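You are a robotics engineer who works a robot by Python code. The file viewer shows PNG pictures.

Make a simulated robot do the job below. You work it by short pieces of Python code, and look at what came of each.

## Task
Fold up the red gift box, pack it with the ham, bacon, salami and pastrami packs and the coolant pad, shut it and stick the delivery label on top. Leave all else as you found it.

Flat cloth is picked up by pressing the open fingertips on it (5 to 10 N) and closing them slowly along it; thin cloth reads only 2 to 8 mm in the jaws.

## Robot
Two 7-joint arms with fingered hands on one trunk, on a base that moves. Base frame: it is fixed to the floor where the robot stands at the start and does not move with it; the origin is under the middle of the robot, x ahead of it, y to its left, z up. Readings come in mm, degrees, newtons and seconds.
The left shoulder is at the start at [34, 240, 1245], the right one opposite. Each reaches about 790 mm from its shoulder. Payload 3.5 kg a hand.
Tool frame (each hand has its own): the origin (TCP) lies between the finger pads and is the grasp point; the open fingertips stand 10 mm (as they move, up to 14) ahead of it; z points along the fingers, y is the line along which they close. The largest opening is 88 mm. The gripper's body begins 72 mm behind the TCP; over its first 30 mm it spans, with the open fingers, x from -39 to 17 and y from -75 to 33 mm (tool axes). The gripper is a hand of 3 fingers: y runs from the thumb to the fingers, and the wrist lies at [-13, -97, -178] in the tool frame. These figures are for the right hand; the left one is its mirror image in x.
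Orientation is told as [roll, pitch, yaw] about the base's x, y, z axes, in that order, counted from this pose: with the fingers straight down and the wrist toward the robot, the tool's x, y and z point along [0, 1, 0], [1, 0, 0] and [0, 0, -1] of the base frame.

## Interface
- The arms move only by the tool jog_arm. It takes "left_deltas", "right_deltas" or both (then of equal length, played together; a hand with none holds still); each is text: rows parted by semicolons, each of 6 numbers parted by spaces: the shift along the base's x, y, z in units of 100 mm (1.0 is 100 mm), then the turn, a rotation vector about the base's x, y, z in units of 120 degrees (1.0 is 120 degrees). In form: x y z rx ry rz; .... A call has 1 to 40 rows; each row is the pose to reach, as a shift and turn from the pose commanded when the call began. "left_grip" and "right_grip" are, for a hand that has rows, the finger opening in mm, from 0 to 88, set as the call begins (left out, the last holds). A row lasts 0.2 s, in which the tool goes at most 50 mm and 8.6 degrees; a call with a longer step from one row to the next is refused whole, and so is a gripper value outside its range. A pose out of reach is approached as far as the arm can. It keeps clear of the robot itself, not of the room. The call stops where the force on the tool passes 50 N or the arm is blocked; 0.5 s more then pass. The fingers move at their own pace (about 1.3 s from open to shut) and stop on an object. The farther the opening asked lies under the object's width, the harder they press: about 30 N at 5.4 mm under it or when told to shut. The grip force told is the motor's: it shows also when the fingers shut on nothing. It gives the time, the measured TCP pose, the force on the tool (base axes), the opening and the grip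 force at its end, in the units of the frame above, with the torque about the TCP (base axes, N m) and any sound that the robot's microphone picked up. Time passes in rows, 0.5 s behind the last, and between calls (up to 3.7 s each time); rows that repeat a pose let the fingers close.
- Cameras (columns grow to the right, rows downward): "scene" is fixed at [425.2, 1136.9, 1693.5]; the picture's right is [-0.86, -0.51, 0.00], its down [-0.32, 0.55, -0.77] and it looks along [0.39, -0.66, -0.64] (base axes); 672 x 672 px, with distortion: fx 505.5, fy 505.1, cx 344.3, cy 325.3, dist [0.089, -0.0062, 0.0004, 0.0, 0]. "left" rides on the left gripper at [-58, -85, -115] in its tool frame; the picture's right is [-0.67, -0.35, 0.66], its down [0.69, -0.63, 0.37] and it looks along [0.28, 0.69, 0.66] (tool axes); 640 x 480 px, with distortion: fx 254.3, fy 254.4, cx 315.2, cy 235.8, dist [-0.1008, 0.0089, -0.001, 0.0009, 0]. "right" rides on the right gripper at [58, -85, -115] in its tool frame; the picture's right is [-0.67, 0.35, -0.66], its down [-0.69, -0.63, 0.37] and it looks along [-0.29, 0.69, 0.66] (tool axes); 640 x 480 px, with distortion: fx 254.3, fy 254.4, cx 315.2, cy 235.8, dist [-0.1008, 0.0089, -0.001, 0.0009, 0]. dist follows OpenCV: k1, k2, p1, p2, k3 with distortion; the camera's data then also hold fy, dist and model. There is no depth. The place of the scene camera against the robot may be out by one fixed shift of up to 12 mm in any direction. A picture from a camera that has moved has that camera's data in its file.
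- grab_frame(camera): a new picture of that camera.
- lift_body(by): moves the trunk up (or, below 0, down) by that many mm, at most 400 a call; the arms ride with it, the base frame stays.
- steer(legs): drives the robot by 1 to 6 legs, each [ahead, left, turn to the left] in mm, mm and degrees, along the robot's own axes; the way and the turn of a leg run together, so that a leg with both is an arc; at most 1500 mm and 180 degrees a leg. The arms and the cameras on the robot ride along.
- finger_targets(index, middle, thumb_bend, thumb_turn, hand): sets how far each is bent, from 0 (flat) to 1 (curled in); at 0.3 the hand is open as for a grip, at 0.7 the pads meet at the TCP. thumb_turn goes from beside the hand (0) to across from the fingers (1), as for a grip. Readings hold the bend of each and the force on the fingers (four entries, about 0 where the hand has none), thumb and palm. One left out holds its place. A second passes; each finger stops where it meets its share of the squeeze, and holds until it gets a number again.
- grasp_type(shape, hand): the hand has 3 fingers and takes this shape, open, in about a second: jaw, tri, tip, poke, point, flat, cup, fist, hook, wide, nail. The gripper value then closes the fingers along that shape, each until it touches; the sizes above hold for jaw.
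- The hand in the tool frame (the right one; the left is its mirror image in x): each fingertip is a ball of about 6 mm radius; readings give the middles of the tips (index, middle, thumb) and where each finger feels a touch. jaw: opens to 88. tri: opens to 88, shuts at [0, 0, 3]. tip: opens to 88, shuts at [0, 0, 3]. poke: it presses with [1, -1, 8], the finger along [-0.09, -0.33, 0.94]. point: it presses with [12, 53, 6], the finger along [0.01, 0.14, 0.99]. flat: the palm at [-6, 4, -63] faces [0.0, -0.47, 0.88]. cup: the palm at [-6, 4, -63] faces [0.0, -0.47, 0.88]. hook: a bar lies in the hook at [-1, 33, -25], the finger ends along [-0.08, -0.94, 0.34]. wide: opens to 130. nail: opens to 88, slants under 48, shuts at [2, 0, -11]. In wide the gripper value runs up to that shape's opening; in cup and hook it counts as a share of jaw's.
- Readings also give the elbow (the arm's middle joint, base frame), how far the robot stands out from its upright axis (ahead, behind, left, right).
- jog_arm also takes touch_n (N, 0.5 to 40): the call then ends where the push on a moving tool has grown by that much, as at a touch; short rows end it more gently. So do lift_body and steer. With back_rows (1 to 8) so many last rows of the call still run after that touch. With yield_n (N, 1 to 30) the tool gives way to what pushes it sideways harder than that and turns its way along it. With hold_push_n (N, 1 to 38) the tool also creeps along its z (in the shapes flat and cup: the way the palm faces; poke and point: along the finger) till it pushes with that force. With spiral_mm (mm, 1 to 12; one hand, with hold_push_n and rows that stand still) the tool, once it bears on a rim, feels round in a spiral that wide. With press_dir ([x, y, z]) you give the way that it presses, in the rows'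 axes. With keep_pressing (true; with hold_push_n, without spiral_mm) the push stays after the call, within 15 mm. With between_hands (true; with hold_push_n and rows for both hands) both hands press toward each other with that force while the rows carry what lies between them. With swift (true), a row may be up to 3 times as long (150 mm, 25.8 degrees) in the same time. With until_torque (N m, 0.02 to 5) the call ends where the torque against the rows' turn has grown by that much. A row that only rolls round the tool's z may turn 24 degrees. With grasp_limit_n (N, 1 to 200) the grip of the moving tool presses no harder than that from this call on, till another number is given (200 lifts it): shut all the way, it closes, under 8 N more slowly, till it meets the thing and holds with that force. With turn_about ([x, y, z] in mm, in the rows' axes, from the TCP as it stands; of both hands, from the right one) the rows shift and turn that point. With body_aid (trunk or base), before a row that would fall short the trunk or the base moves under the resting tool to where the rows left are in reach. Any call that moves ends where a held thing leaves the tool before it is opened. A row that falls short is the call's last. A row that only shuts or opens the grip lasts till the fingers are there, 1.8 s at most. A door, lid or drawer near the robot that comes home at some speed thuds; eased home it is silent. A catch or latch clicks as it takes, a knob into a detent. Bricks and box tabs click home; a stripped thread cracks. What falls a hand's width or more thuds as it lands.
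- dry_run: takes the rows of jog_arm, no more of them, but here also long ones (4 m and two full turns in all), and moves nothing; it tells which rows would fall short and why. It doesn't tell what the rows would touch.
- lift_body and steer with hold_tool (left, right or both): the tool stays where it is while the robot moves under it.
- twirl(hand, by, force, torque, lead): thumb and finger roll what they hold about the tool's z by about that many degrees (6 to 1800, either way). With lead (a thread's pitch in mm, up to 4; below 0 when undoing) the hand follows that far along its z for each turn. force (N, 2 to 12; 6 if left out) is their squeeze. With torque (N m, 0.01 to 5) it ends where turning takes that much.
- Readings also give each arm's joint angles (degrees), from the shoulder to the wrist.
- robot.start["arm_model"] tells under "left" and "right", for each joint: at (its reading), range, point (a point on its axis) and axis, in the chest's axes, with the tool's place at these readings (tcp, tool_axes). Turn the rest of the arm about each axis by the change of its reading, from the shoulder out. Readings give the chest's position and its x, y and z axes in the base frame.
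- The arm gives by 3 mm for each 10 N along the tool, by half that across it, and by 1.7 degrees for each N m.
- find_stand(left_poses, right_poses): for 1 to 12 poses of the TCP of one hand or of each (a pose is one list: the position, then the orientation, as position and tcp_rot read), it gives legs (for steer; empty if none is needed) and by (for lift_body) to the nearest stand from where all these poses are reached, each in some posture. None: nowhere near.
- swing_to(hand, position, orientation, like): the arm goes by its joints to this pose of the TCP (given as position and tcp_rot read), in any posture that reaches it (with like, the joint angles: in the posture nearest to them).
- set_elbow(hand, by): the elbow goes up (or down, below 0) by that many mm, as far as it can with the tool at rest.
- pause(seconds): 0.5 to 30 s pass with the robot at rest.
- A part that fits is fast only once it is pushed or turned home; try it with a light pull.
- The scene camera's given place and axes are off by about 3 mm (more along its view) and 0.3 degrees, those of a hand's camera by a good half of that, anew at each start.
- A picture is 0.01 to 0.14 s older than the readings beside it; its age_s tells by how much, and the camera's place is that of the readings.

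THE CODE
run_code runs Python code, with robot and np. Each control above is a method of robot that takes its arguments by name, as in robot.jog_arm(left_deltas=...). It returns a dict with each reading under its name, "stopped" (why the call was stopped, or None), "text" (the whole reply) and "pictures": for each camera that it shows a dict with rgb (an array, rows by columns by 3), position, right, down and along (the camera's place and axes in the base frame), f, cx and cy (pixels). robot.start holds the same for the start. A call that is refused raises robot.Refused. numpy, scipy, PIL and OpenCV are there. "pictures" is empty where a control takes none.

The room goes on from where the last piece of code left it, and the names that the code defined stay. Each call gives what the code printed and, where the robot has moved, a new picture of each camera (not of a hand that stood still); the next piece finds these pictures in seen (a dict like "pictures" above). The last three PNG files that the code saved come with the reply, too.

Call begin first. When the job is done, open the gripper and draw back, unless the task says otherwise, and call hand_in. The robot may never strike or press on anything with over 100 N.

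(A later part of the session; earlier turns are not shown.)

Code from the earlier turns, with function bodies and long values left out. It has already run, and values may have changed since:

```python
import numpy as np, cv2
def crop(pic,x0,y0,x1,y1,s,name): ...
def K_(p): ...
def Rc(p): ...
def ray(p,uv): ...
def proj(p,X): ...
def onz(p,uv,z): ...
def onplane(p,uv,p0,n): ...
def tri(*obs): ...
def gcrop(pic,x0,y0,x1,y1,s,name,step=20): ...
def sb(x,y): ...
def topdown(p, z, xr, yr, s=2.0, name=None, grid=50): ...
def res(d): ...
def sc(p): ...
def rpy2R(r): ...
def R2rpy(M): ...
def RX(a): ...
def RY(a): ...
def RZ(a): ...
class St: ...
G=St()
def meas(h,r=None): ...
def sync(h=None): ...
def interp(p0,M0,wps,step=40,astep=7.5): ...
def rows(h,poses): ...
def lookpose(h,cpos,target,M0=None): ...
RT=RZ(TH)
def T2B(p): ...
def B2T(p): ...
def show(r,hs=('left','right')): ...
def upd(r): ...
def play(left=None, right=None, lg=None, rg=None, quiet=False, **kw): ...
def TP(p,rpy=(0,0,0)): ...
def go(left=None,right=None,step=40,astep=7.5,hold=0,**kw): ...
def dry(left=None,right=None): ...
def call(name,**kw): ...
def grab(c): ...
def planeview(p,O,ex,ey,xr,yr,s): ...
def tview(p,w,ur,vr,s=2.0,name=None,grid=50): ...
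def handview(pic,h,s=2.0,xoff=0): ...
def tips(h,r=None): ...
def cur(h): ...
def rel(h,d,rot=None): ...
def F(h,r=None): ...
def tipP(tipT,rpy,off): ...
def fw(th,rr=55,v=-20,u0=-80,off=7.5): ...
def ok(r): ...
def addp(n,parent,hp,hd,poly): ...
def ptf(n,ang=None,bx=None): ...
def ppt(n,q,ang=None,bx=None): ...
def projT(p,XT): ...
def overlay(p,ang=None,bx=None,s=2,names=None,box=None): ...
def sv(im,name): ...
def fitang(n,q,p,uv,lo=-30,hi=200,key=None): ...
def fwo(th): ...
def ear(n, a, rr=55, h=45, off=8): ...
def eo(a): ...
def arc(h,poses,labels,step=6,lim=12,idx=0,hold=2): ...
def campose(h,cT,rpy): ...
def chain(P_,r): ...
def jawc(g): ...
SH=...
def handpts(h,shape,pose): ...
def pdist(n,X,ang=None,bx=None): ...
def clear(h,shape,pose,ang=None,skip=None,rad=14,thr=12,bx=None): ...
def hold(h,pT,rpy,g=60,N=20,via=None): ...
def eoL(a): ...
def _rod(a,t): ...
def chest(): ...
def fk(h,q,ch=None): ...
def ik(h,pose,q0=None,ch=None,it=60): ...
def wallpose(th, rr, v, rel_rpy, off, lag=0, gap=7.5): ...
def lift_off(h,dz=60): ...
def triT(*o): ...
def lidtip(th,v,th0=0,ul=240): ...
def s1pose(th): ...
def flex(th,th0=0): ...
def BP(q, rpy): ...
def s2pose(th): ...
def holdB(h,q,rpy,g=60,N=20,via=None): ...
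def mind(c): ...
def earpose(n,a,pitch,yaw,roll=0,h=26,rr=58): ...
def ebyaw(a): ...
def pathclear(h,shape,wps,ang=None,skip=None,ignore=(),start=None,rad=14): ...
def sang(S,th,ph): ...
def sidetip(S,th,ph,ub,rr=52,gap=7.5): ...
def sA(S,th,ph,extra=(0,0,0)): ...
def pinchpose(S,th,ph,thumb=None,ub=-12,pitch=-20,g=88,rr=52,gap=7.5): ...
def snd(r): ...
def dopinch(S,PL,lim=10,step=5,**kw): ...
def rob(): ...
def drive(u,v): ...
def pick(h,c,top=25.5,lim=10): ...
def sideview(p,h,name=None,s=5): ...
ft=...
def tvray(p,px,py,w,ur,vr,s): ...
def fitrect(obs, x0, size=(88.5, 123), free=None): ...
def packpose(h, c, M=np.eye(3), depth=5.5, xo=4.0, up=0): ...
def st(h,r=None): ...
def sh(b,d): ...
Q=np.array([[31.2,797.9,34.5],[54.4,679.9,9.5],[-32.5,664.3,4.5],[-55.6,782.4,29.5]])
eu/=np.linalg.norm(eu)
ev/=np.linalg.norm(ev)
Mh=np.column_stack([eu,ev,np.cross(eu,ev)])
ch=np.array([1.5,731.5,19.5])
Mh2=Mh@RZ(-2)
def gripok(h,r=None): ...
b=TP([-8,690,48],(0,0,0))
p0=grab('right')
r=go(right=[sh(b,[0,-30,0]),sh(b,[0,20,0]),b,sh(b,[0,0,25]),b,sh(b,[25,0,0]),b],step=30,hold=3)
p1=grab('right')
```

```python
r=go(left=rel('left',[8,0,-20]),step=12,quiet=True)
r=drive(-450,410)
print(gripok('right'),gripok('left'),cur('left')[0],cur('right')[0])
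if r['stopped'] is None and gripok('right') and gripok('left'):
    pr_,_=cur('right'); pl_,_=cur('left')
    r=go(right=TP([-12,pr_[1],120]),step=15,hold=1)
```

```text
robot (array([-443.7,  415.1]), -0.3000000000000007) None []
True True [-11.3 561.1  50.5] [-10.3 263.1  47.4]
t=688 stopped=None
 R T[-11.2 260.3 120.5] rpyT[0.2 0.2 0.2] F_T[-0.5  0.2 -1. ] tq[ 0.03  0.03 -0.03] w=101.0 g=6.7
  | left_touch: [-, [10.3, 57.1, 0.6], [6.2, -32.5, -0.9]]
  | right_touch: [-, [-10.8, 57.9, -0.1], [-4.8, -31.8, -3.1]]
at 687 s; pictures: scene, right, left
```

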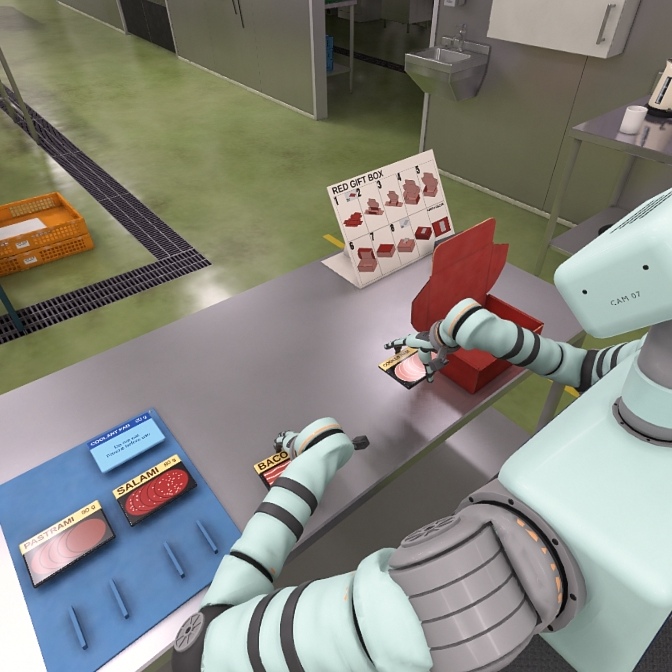

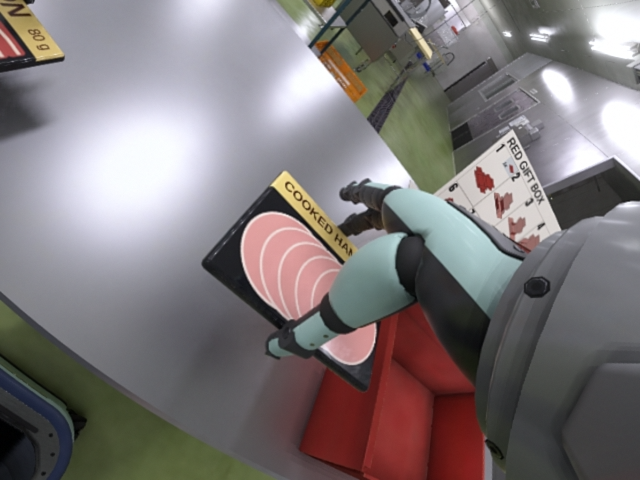

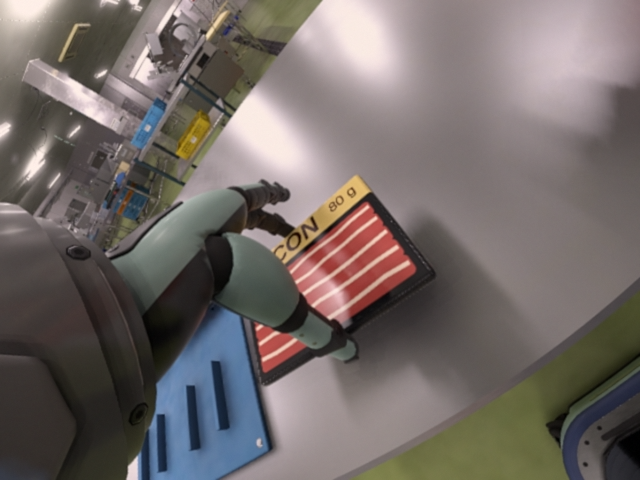

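```python
SH['pk']=chain([(7,22,-66),(7,52,-42),(7.7,76.6,-16)],[7,6])+chain([(-8,28,-68),(-9,58,-42),(-9,69,-1)],[7,6])+chain([(8,-28,-75),(3,-40,-38),(0,-51,1)],[13,7])
r=go(right=rel('right',[-12,0,0]),step=12,quiet=True)
r=drive(-450,150)
print(gripok('right'),gripok('left'),cur('left')[0],cur('right')[0])
p=grab('right'); sv(overlay(p,s=2),'ov.png')
for uu in (-10,-5,0):
    print(uu,clear('right','pk',TP([uu,7,12]),thr=25))
dry(right=[TP([-7,7,100]),TP([-7,7,10])])
```

```text
robot (array([-454. ,  149.2]), -0.5) None []
True True [-15.9 298.6  51.5] [-28.7  -2.2 118.7]
-10 {'base': (3, (0, -51, 1)), 'front': (1, (0, -51, 1)), 'back': (17, (7, 76, -16)), 'table': (6, (0, -51, 1))}
-5 {'base': (3, (0, -51, 1)), 'front': (6, (0, -51, 1)), 'back': (12, (7, 76, -16)), 'table': (6, (0, -51, 1))}
0 {'base': (3, (0, -51, 1)), 'front': (11, (0, -51, 1)), 'back': (7, (7, 76, -16)), 'table': (6, (0, -51, 1))}
every row is in reach
at 690 s; pictures: scene, right, left, ov.png
```

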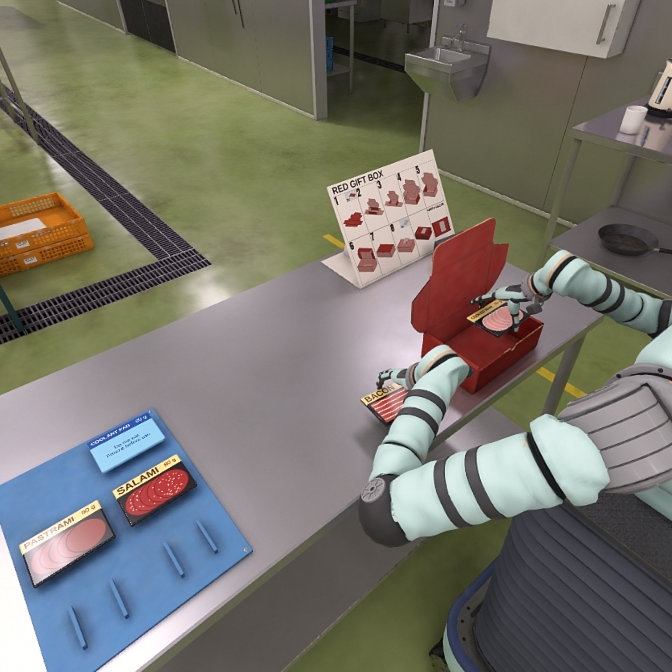

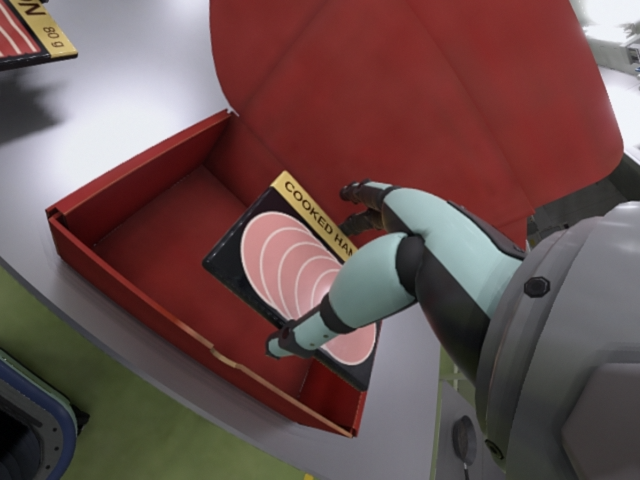

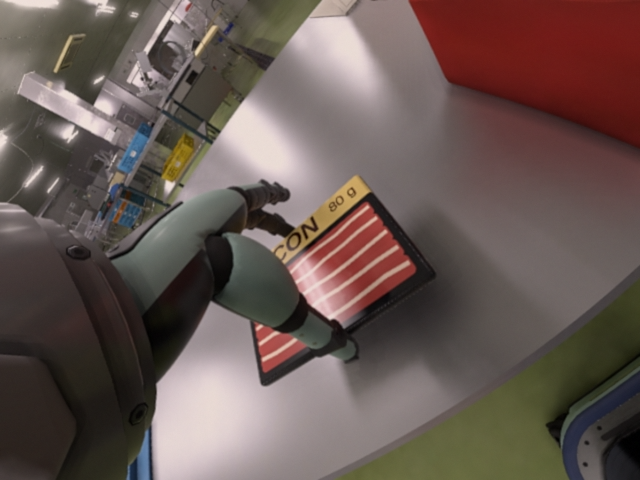

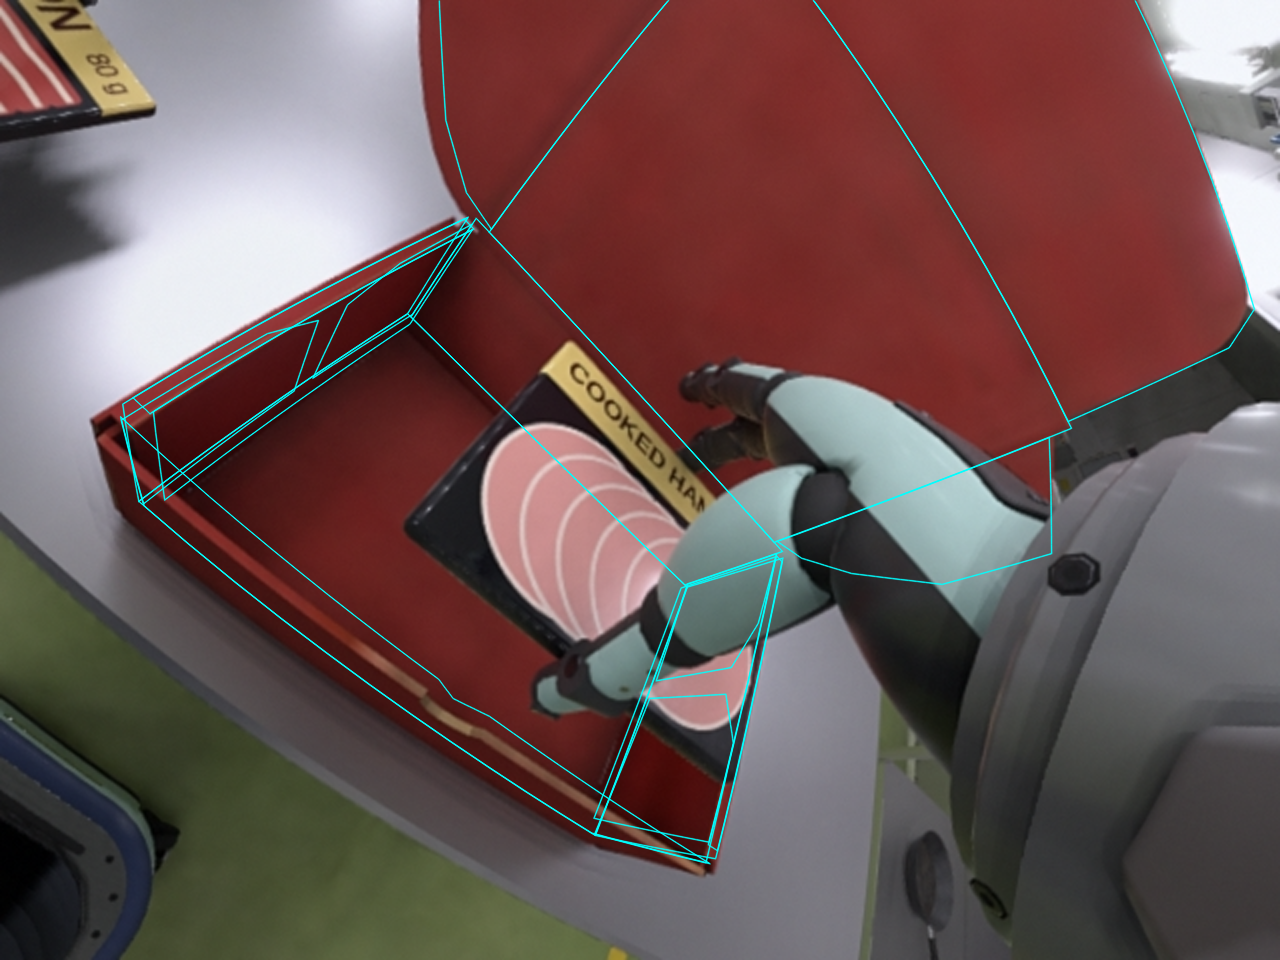

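```python
def rayT(p,uv):
    o,d=ray(p,uv); return B2T(o),RT.T@d/np.linalg.norm(d)
def inhand(h,p,pts):
    c0,M0=cur(h)
    obs=[(i,rayT(p,uv)) for i,uv in pts.items()]
    x,e,Q=fitrect(obs,[c0[0]+10,c0[1],c0[2]+3,180,0,90])
    eu=Q[0]+Q[1]-Q[2]-Q[3];ev=Q[0]+Q[3]-Q[1]-Q[2]
    print('centre-TCP',Q.mean(0)-B2T(meas(h)[0]),'yaw',np.degrees(np.arctan2(eu[1],eu[0])).round(1),'roll',np.degrees(np.arctan2(ev[2],ev[1])).round(1),'pitch',np.degrees(np.arctan2(eu[2],eu[0])).round(1),e)
inhand('right',p,{0:(284.5,170.5),3:(204,261),2:(368,386)})
inhand('left',grab('left'),{1:(357,175),2:(434,274),3:(262,380)})
r=go(right=[TP([-3,8,110],(0,0,-2)),TP([-3,8,30],(0,0,-2))],step=15,hold=1); 
if ok(r) and gripok('right'):
    r=go(right=TP([-3,8,6],(0,0,-2)),step=3,touch_n=2.5); print(tips('right')); st('right',r)
```

```text
centre-TCP [14.3 -8.2  1.8] yaw 1.2 roll -1.1 pitch 0.8 4.118305696465541e-11
centre-TCP [17.5  5.6 -1.9] yaw -5.8 roll 6.3 pitch 3.7 9.247491661312779e-12
t=693 stopped=None
 R T[-2.9  9.1 32. ] rpyT[ 0.   0.  -2.1] F_T[ 0.5  0.6 -0.1] tq[ 0.01  0.01 -0.02] w=101.0 g=6.4
  | left_touch: [-, [9.2, 56.7, -0.2], [7.0, -32.9, -0.7]]
  | right_touch: [-, [-10.5, 57.9, -1.1], [-4.6, -31.3, -2.1]]
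t=695 stopped=stopped in row 8 (right hand): the force on the tool changed by as much as was asked; the commanded pose now lies on the row's line, as far along as the tool got
 R T[-2.9  8.9 11. ] rpyT[ 0.   0.1 -2.1] F_T[ 0.8 -0.5  0.8] tq[-0.04  0.04  0.02] w=101.6 g=5.4
  | left_touch: [-, [10.4, 57.1, 0.0], [7.0, -32.8, -1.0]]
  | right_touch: [-, [-10.2, 57.7, 0.0], [1.1, -34.2, 0.5]]
[[ 73.9  13.8  27.1]
 [ 57.3  -3.7   9.4]
 [-41.2  11.9   6.8]]
  tips [[7.7, 76.6, -16.2], [-10.4, 60.7, 1.5], [1.6, -38.3, 4.3]] bend [0.05, 0.22, 0.04, 1.0] ff [0.0, 4.8, 0.0, 0.0, 6.1, 0.0] touch [None, [-10.2, 57.7, 0.0], [1.1, -34.2, 0.5]] []
at 695 s; pictures: scene, right
```

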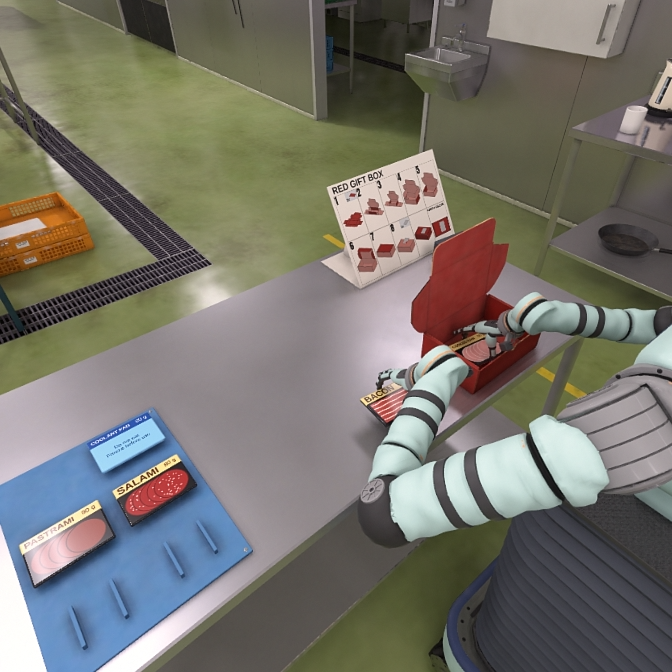

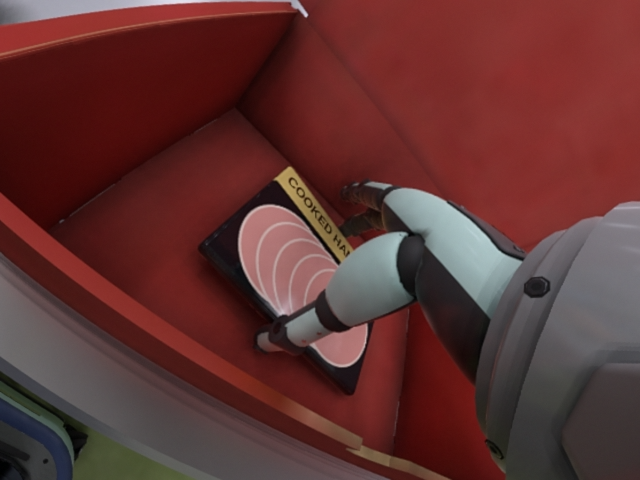

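```python
r=go(right=TP([-3,9,12],(0,0,1)),step=3,hold=1,quiet=True)
r=ft('right',middle=0.17,thumb_bend=0.3); st('right',r)
r=upd(robot.pause(seconds=0.8)); st('right',r)
r=go(right=TP([-3,9,30],(0,0,1)),step=6,hold=1,touch_n=4)
if ok(r): r=go(right=TP([-8,9,125],(0,0,0)),step=20,hold=2)
p=grab('right'); tview(p,8,(-90,110),(-130,130),3.5,'tv.png')
```

```text
tips [[7.7, 76.6, -16.2], [-9.2, 68.6, -2.6], [1.3, -44.8, 2.6]] bend [0.05, 0.17, 0.33, 1.0] ff [0.0, 0.0, 0.1, 0.0, 0.0, 0.1] touch None []
  tips [[7.7, 76.6, -16.2], [-9.3, 69.3, -1.7], [1.3, -44.3, 2.8]] bend [0.05, 0.17, 0.33, 1.0] ff [0.0, 0.0, 0.0, 0.1, 0.0, 0.1] touch None []
t=698 stopped=None
 R T[-2.9  8.5 28.3] rpyT[ 0.3 -0.1  1. ] F_T[-0.6 -0.3  0.6] tq[ 0.01  0.01 -0.01] w=107.9 g=0.0
  | left_touch: [-, [10.4, 57.3, -0.3], [7.1, -33.2, -0.9]]
t=700 stopped=None
 R T[ -9.3   8.  124.5] rpyT[-0.2 -0.3  0. ] F_T[0.2 0.2 0. ] tq[-0.01 -0.   -0.01] w=107.9 g=0.1
  | left_touch: [-, [9.8, 56.3, -0.2], [6.4, -33.9, -1.7]]
at 700 s; pictures: scene, right, tv.png
```

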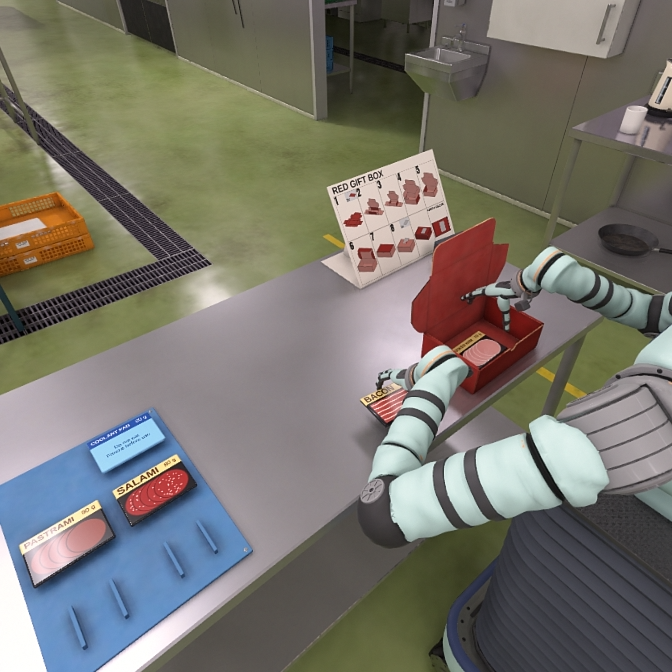

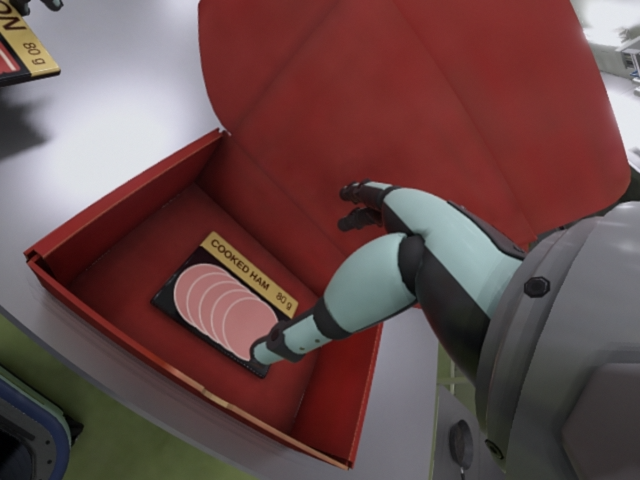

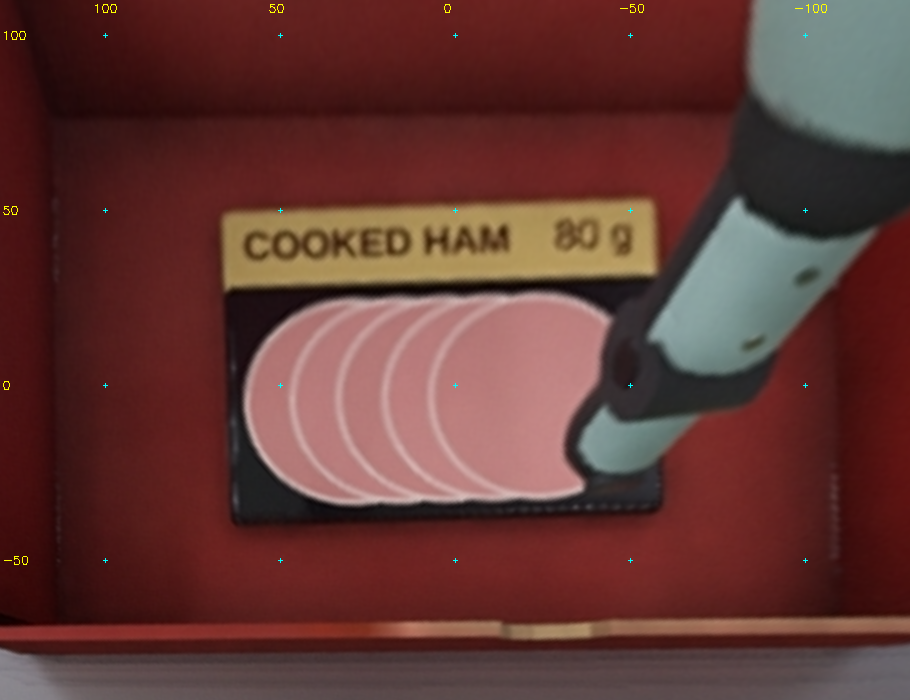

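```python
r=go(left=TP([-25,298,122],(0,0,0)),right=TP([-35,-30,150]),step=15,hold=1)
if ok(r) and gripok('left'):
    r=drive(-450,-30)
    print(gripok('left'),cur('left')[0],cur('right')[0])
    dry(left=[TP([-5,-4,110],(0,0,3)),TP([-5,-4,15],(0,0,3))])
    r=go(right=TP([-35,-260,150]),step=25,quiet=True)
    r=go(left=TP([-8,-4,118],(0,0,3)),step=15,hold=2)
    p=grab('left'); tview(p,8,(-90,110),(-130,130),3.5,'tv.png')
    gcrop(p,240,160,450,400,4,'c.png')
```

```text
t=701 stopped=None
 L T[-25.  298.  121.2] rpyT[ 0.1  0.  -0.1] F_T[ 0.5  0.1 -1. ] tq[ 0.01  0.01 -0.03] w=102.2 g=6.0
 R T[-34.  -30.7 150. ] rpyT[-0.1 -0.3  0. ] F_T[-0.5 -0.5 -0.2] tq[ 0.04 -0.01 -0.03] w=107.9 g=0.1
  | left_touch: [-, [10.4, 57.0, 0.1], [7.2, -33.5, -1.1]]
robot (array([-452.2,  -25.5]), -0.3999999999999986) None []
True [-22.1 116.  121.5] [ -30.2 -213.1  148.5]
every row is in reach
t=707 stopped=None
 L T[ -7.   -4.  117.5] rpyT[-0.2 -0.2  2.8] F_T[-0.   0.6 -1.1] tq[-0.01  0.01 -0.01] w=102.2 g=6.2
  | left_touch: [-, [9.7, 57.3, -0.2], [6.9, -32.6, -0.3]]
at 707 s; pictures: scene, right, left, tv.png, c.png
```

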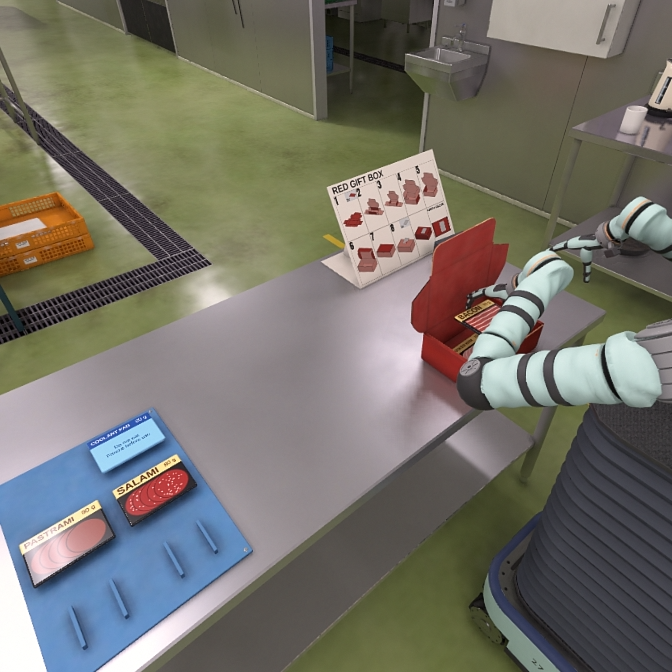

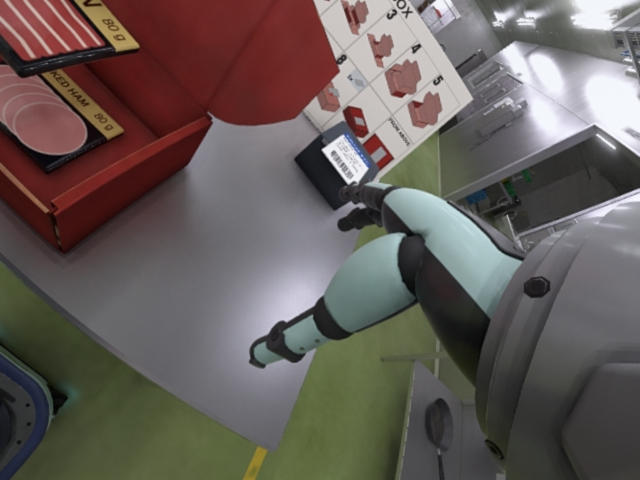

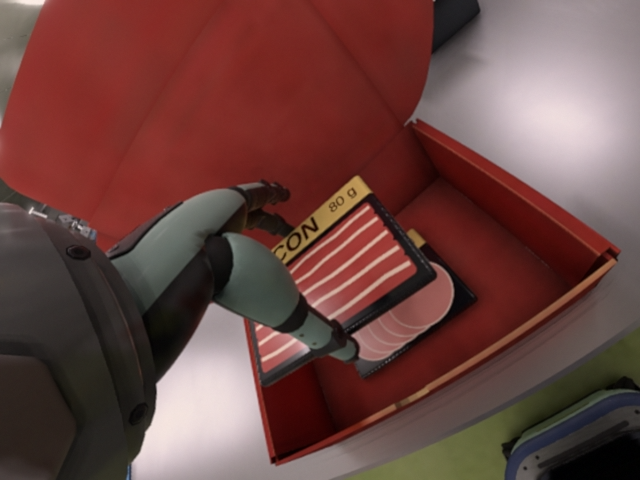

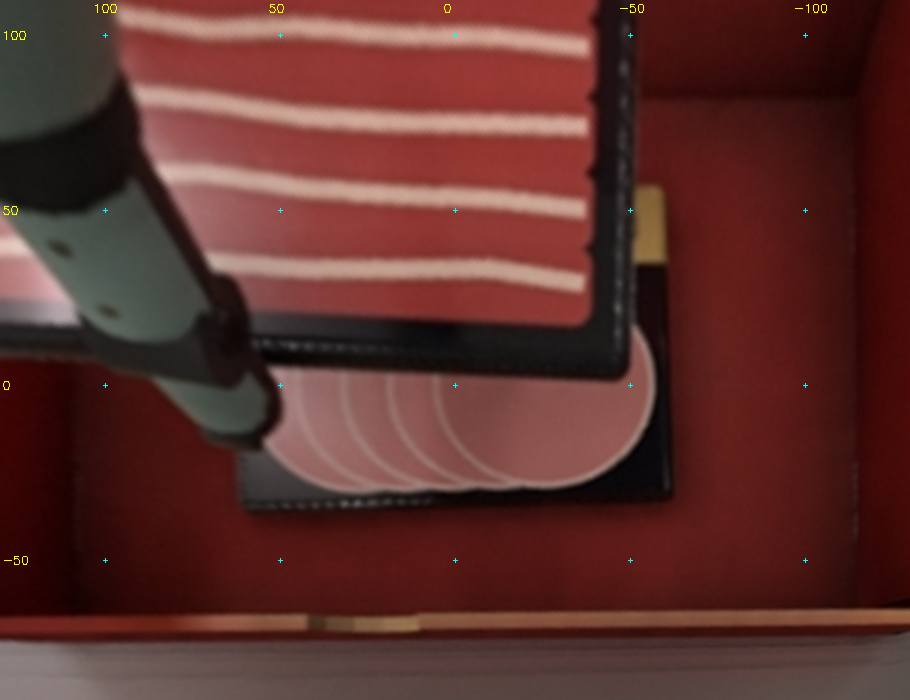

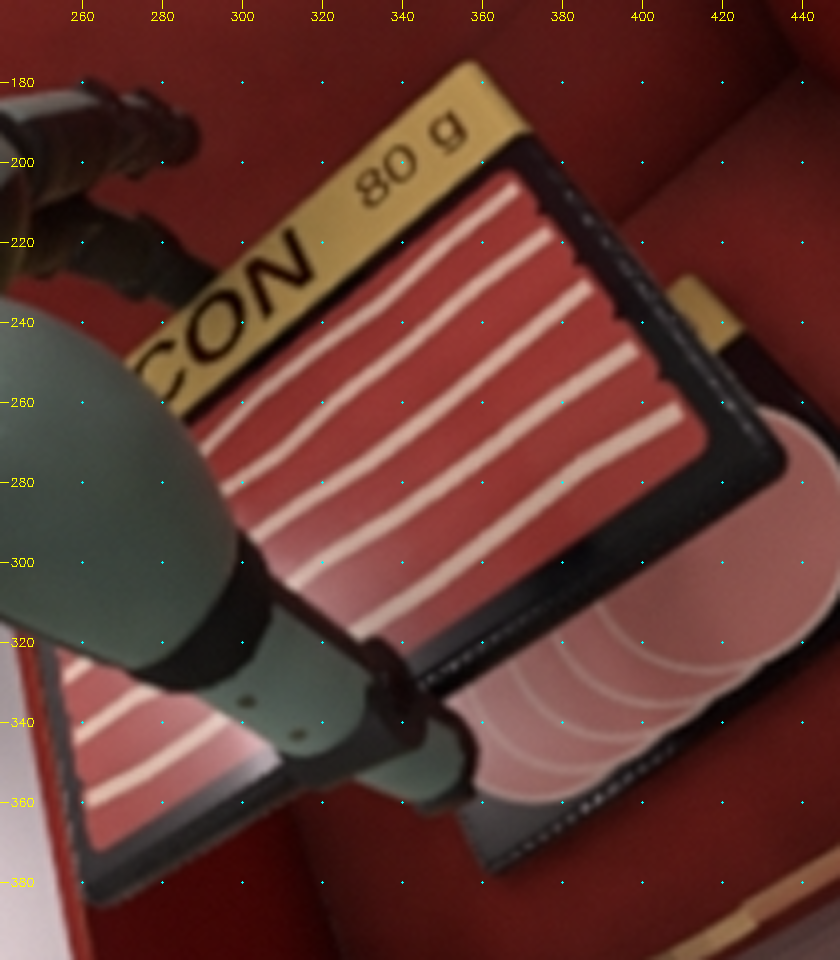

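```python
def place(h,u,v,yaw,w):
    r=go(**{h:[TP([u,v,110],(0,0,yaw)),TP([u,v,w+16],(0,0,yaw))]},step=15,hold=1,quiet=True)
    if not(ok(r) and gripok(h)): show(r,[h]);return False
    r=go(**{h:TP([u,v,w],(0,0,yaw))},step=3,touch_n=2.5,hold=1); print(tips(h))
    if B2T(r[h+'_position'])[2]>w+7: print('early');return False
    r=ft(h,middle=0.17,thumb_bend=0.28); r=upd(robot.pause(seconds=0.8)); st(h,r)
    r=go(**{h:TP([u,v,w+20],(0,0,yaw))},step=6,hold=1,touch_n=4,quiet=True)
    if not ok(r): show(r,[h]);return False
    r=go(**{h:TP([-10,v,130],(0,0,0))},step=20,hold=2,quiet=True)
    p=grab(h); tview(p,w+2,(-90,110),(-130,130),3.5,'tv.png'); return True
print(place('left',-2.5,-4.3,6,14))
```

```text
t=710 stopped=stopped in row 7 (left hand): the force on the tool changed by as much as was asked; the commanded pose now lies on the row's line, as far along as the tool got
 L T[-0.5 -4.  15.3] rpyT[-0.1  0.2  6. ] F_T[-0.9 -0.1  0.4] tq[0.03 0.02 0.01] w=102.2 g=5.5
  | left_touch: [-, [9.7, 56.6, -0.1], [7.2, -33.0, -1.5]]
[[ 75.5  -5.   30.3]
 [ 59.3  13.1  12.6]
 [-39.2  -0.5  12.1]]
  tips [[-9.0, 75.4, -15.2], [9.4, 68.7, -1.2], [-1.4, -46.3, 3.3]] bend [0.05, 0.17, 0.33, 1.0] ff [0.1, 0.0, 0.1, 0.0, 0.1, 0.0] touch None []
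True
at 715 s; pictures: scene, left, tv.png
```

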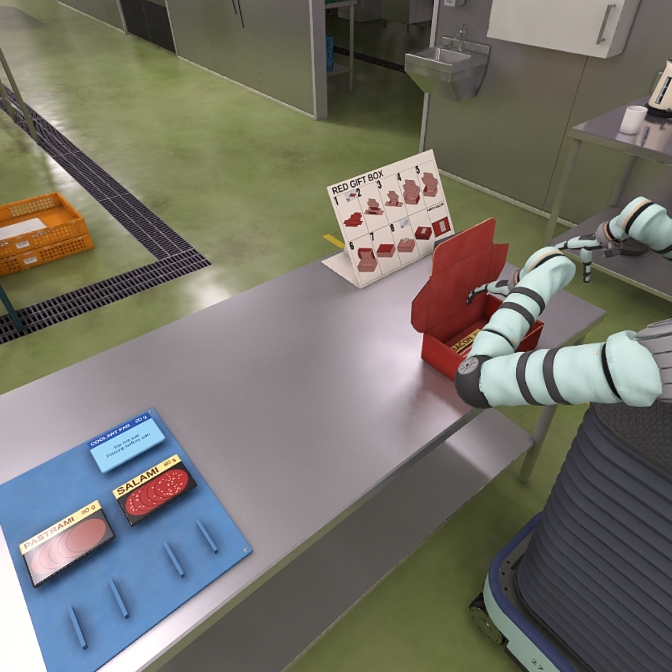

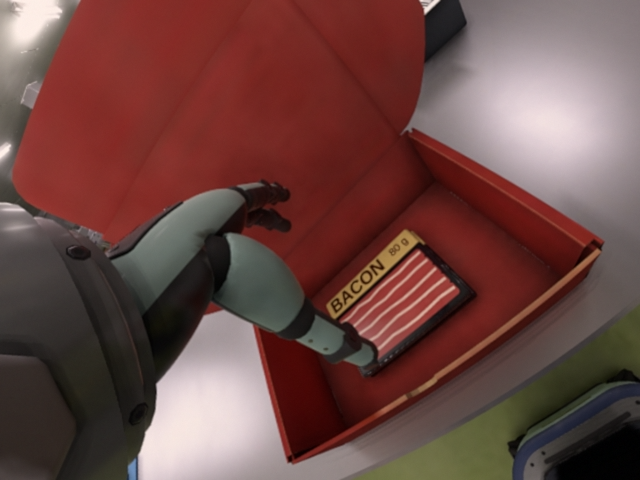

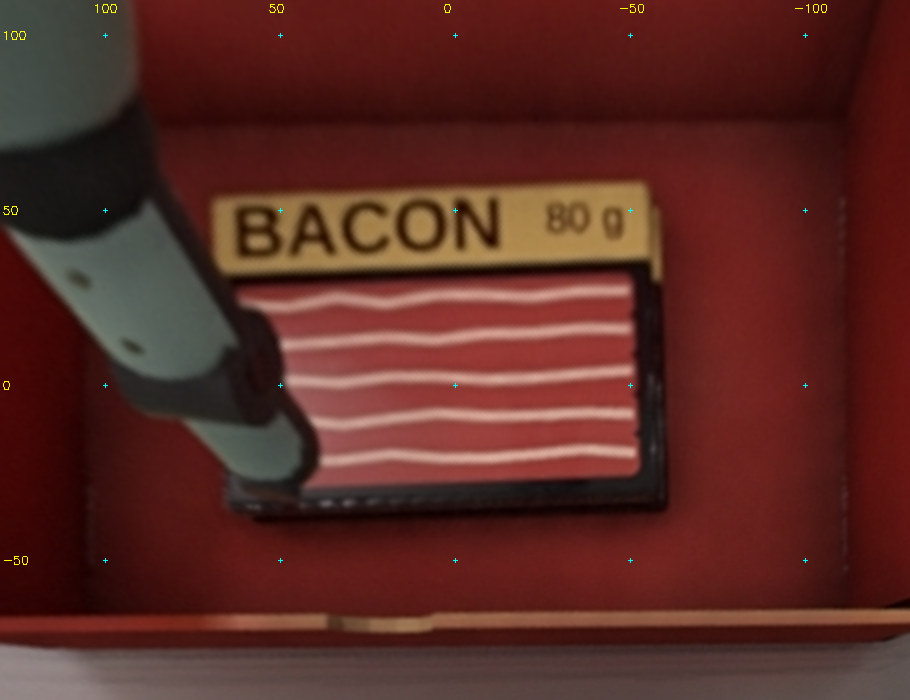

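```python
r=go(left=TP([-30,120,150]),right=TP([-35,-180,150]),step=30,quiet=True)
r=drive(-440,855)
r=go(left=TP([140,1010,140]),right=TP([140,700,140]),hold=2)
r=ft('right',thumb_bend=0.2,thumb_turn=1.0); r=ft('left',thumb_bend=0.2,thumb_turn=1.0); r=upd(robot.pause(seconds=0.5)); st('left');st('right')
pl=grab('left'); pr=grab('right')
A=(25,(80,350),(690,1020),2.6)
sv(np.vstack([tview(pl,*A),tview(pr,*A)]),'tv.png')
```

```text
robot (array([-441. ,  844.4]), -0.10000000000000142) None []
t=724 stopped=None
 L T[ 138.8 1011.1  139.3] rpyT[-0.2  0.1  0.1] F_T[-0.3 -0.3 -0.3] tq[ 0.01  0.03 -0.03] w=108.8 g=0.1
 R T[140.2 700.  139.2] rpyT[-0.1 -0.2  0.1] F_T[ 0.3 -0.2  0.2] tq[-0.01  0.02 -0.02] w=107.9 g=0.1
  tips [[-9.0, 75.4, -15.2], [9.4, 68.7, -1.2], [-0.4, -56.1, -0.6]] bend [0.05, 0.17, 0.25, 0.98] ff [0.0, 0.0, 0.0, 0.0, 0.0, 0.0] touch [None, [9.7, 56.6, -0.1], [7.2, -33.0, -1.5]] []
  tips [[7.7, 76.6, -16.2], [-9.3, 69.3, -1.7], [-0.4, -57.1, -0.8]] bend [0.05, 0.17, 0.26, 0.98] ff [0.0, 0.0, 0.0, 0.1, 0.1, 0.0] touch [None, [-7.2, 57.1, -0.6], [-4.3, -32.8, -2.1]] []
at 726 s; pictures: scene, right, left, tv.png
```

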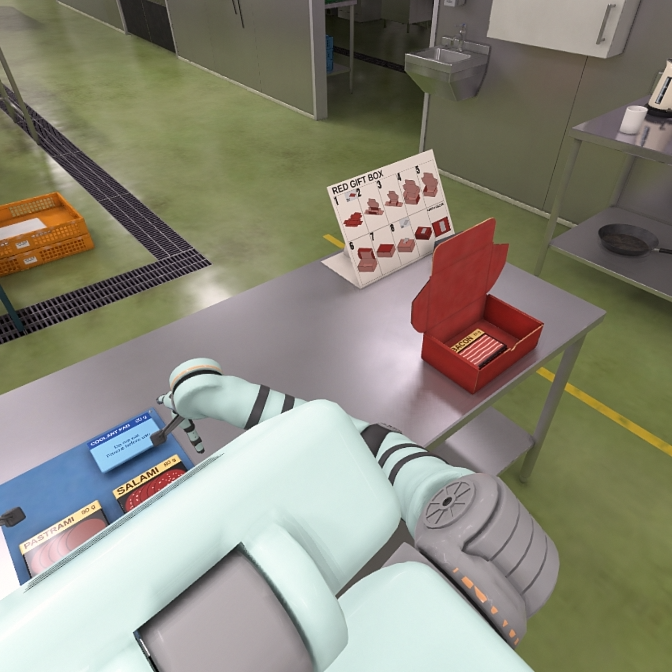

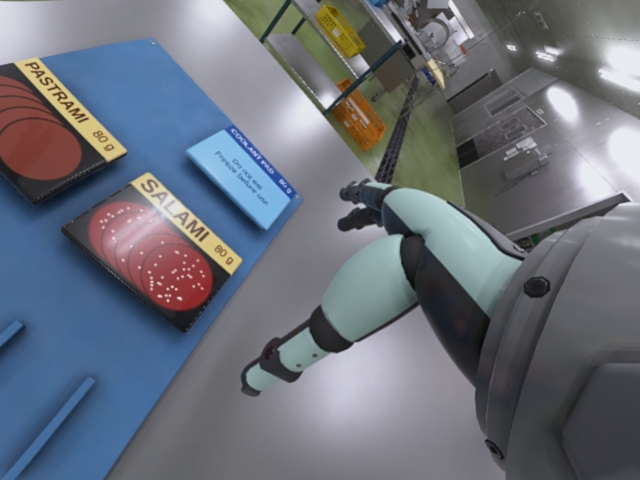

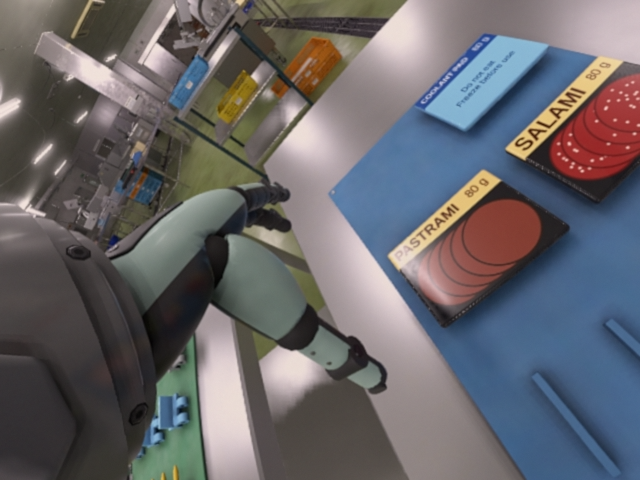

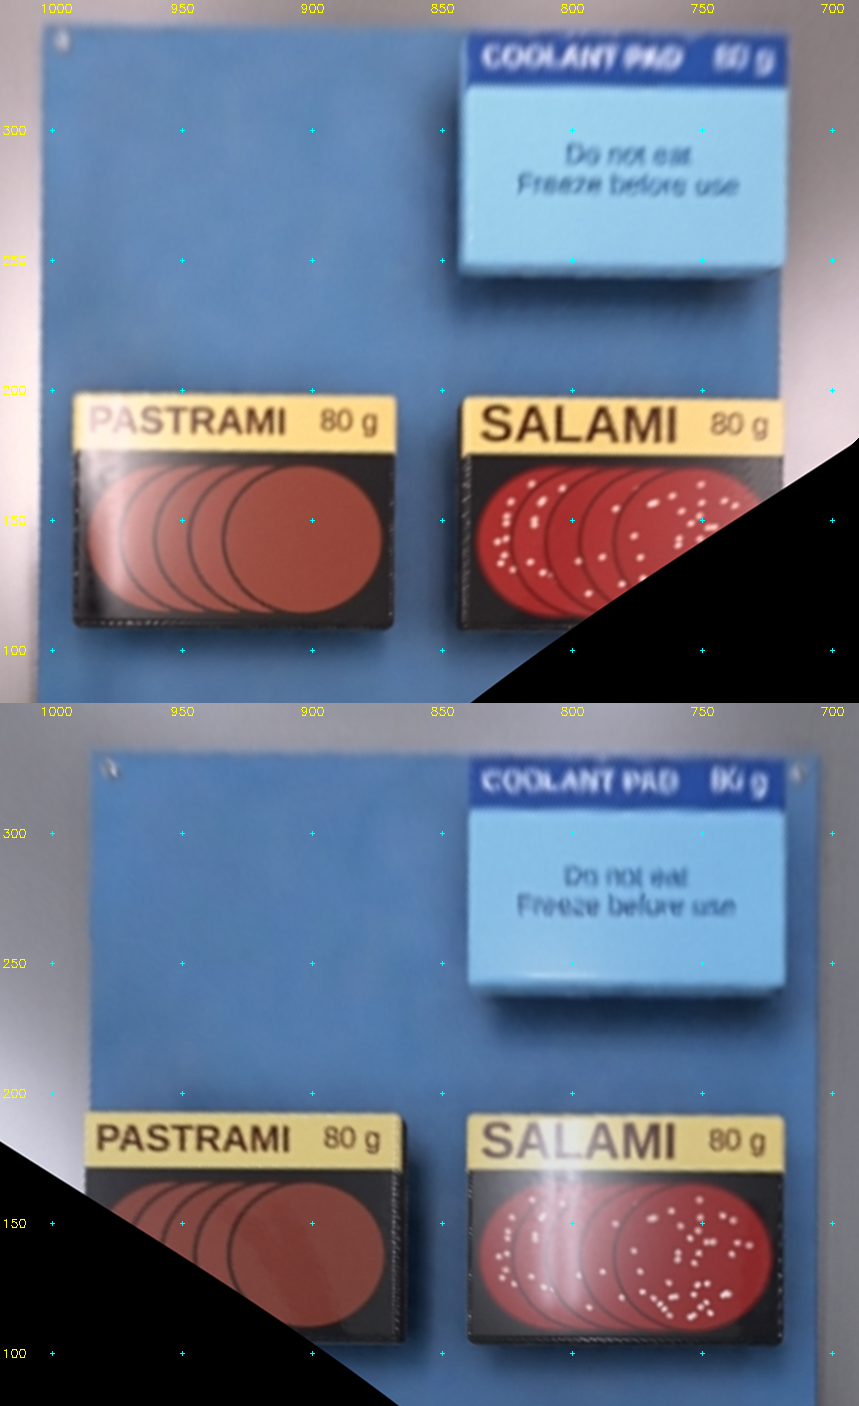

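```python
def pick2(h,c,yaw=-0.4):
    M=RZ(yaw+(2 if h=='left' else -2))
    P=lambda up: packpose(h,c,M,xo=7.5,depth=6,up=up)
    r=go(**{h:[P(80),P(25)]},hold=2,quiet=True)
    if not ok(r): show(r,[h]);return False
    r=go(**{h:P(0)},step=6,touch_n=4,hold=2,quiet=True); print(tips(h))
    if not ok(r): show(r,[h]);return False
    r=ft(h,middle=0.6,thumb_bend=0.7)
    for i in range(2): r=upd(robot.pause(seconds=1))
    st(h,r); print(tips(h))
    if not gripok(h): return False
    r=go(**{h:P(12)},step=3,hold=2,quiet=True)
    if not(ok(r) and gripok(h)): show(r,[h]);return False
    p0=grab(h); b=P(12)
    r=go(**{h:[sh(b,[0,12,0]),sh(b,[0,-12,0]),b,sh(b,[0,0,25]),b,sh(b,[-20,0,0]),b]},step=30,hold=3,quiet=True); st(h,r)
    p1=grab(h); x0=170 if h=='right' else 230
    sv(np.hstack([cv2.resize(q['rgb'][150:410,x0:x0+230],None,fx=3,fy=3,interpolation=cv2.INTER_CUBIC) for q in (p0,p1)]),'cmp_%s.png'%h)
    return ok(r) and gripok(h)
print(pick2('right',(150.5,780,25)))
```

```text
[[217.3 793.2  35.7]
 [209.4 776.6  21.2]
 [ 83.4 790.5  20.1]]
  tips [[7.7, 76.6, -16.2], [-11.5, 60.8, 1.6], [-3.0, -38.0, 3.9]] bend [0.05, 0.22, 0.33, 1.0] ff [0.1, 7.5, 0.1, 0.0, 7.8, 0.0] touch [None, [-10.6, 58.7, -0.5], [-2.5, -31.6, -4.0]] []
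[[218.  795.3  36.3]
 [201.5 776.7  18.5]
 [103.1 789.2  16.2]]
  tips [[7.7, 76.6, -16.2], [-11.5, 60.8, 1.6], [-3.8, -38.0, 4.4]] bend [0.05, 0.22, 0.33, 1.0] ff [0.0, 7.4, 0.0, 0.0, 7.3, 0.0] touch [None, [-11.1, 58.1, 0.3], [-3.0, -33.0, -3.0]] []
True
at 736 s; pictures: scene, right, cmp_right.png
```

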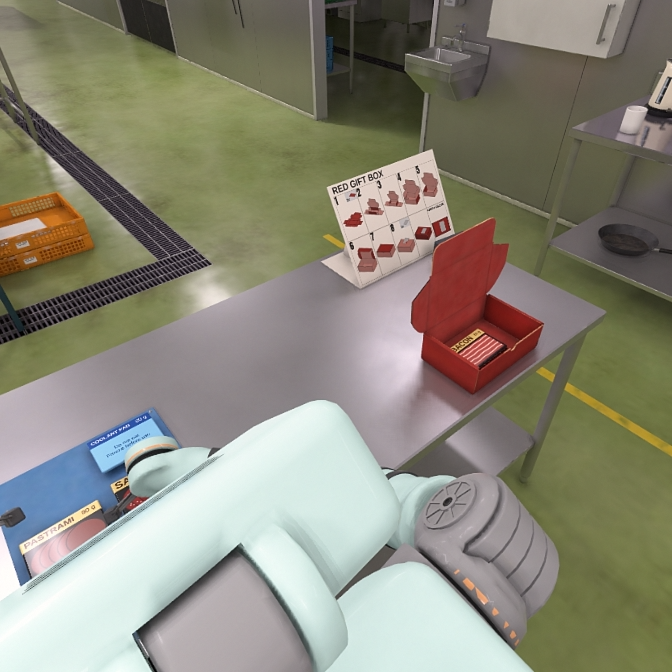

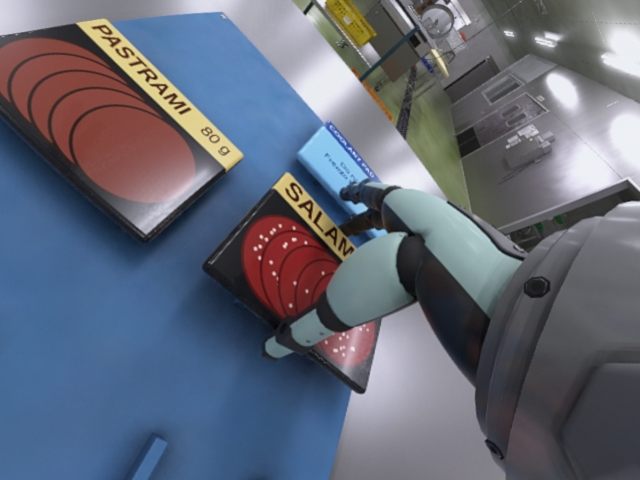

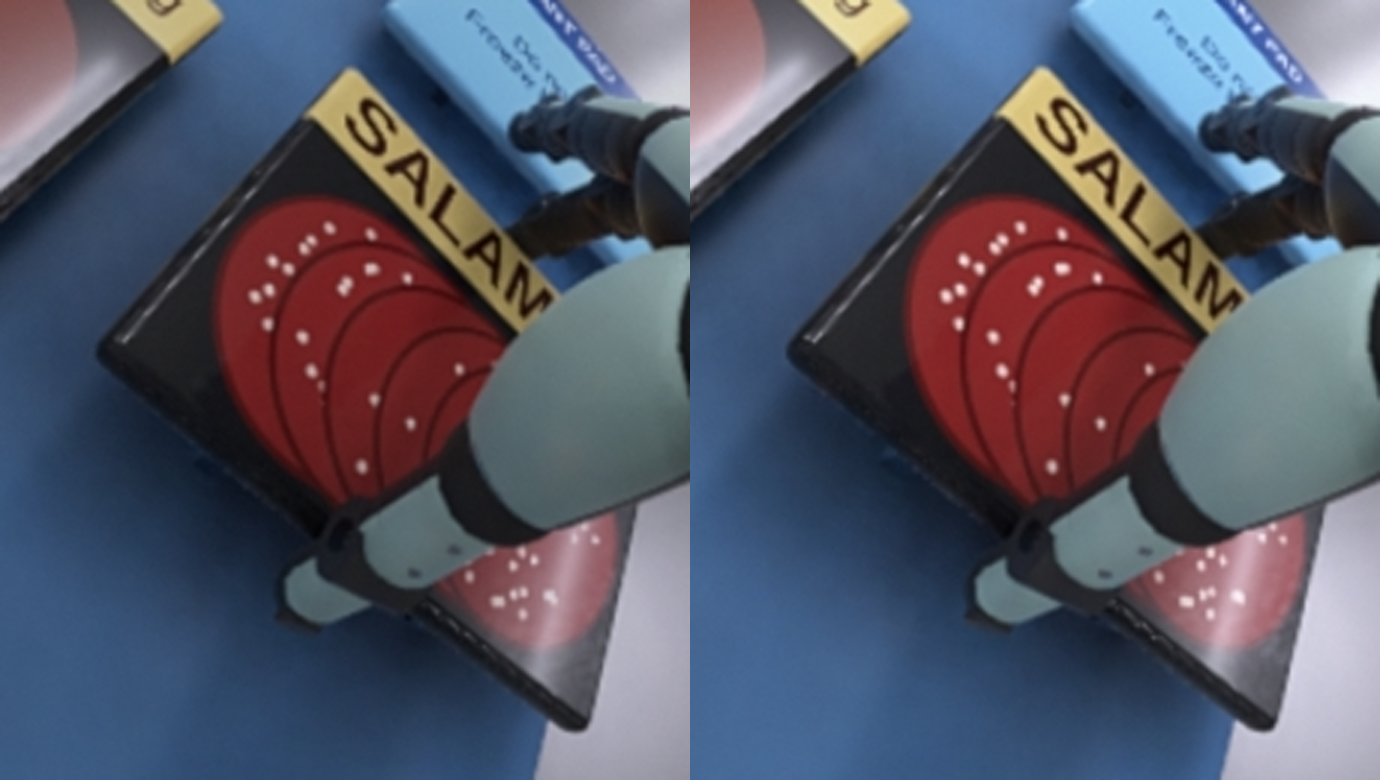

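```python
r=go(right=[rel('right',[0,0,12]),TP([-10,690,48])],step=18,hold=1,quiet=True)
print(ok(r),gripok('right'))
if ok(r) and gripok('right'):
    print(pick2('left',(151.5,929.5,25)))
```

```text
True True
[[218.2 914.8  37. ]
 [211.  932.9  22.9]
 [ 85.1 919.9  23.9]]
  tips [[-9.0, 75.4, -15.2], [10.5, 60.1, 2.4], [4.9, -39.7, 4.1]] bend [0.05, 0.23, 0.33, 1.0] ff [0.0, 6.2, 0.1, 0.0, 6.3, 0.0] touch [None, [10.8, 56.8, 0.8], [3.8, -34.6, -0.6]] []
[[216.9 914.6  38.8]
 [201.  933.7  21.2]
 [101.4 925.6  19.8]]
  tips [[-9.0, 75.4, -15.2], [10.5, 60.1, 2.4], [5.7, -38.7, 3.0]] bend [0.05, 0.23, 0.33, 1.0] ff [0.1, 6.1, 0.0, 0.0, 5.9, 0.1] touch [None, [10.8, 55.9, 1.1], [5.6, -33.9, -0.6]] []
True
at 750 s; pictures: scene, right, left, cmp_left.png
```

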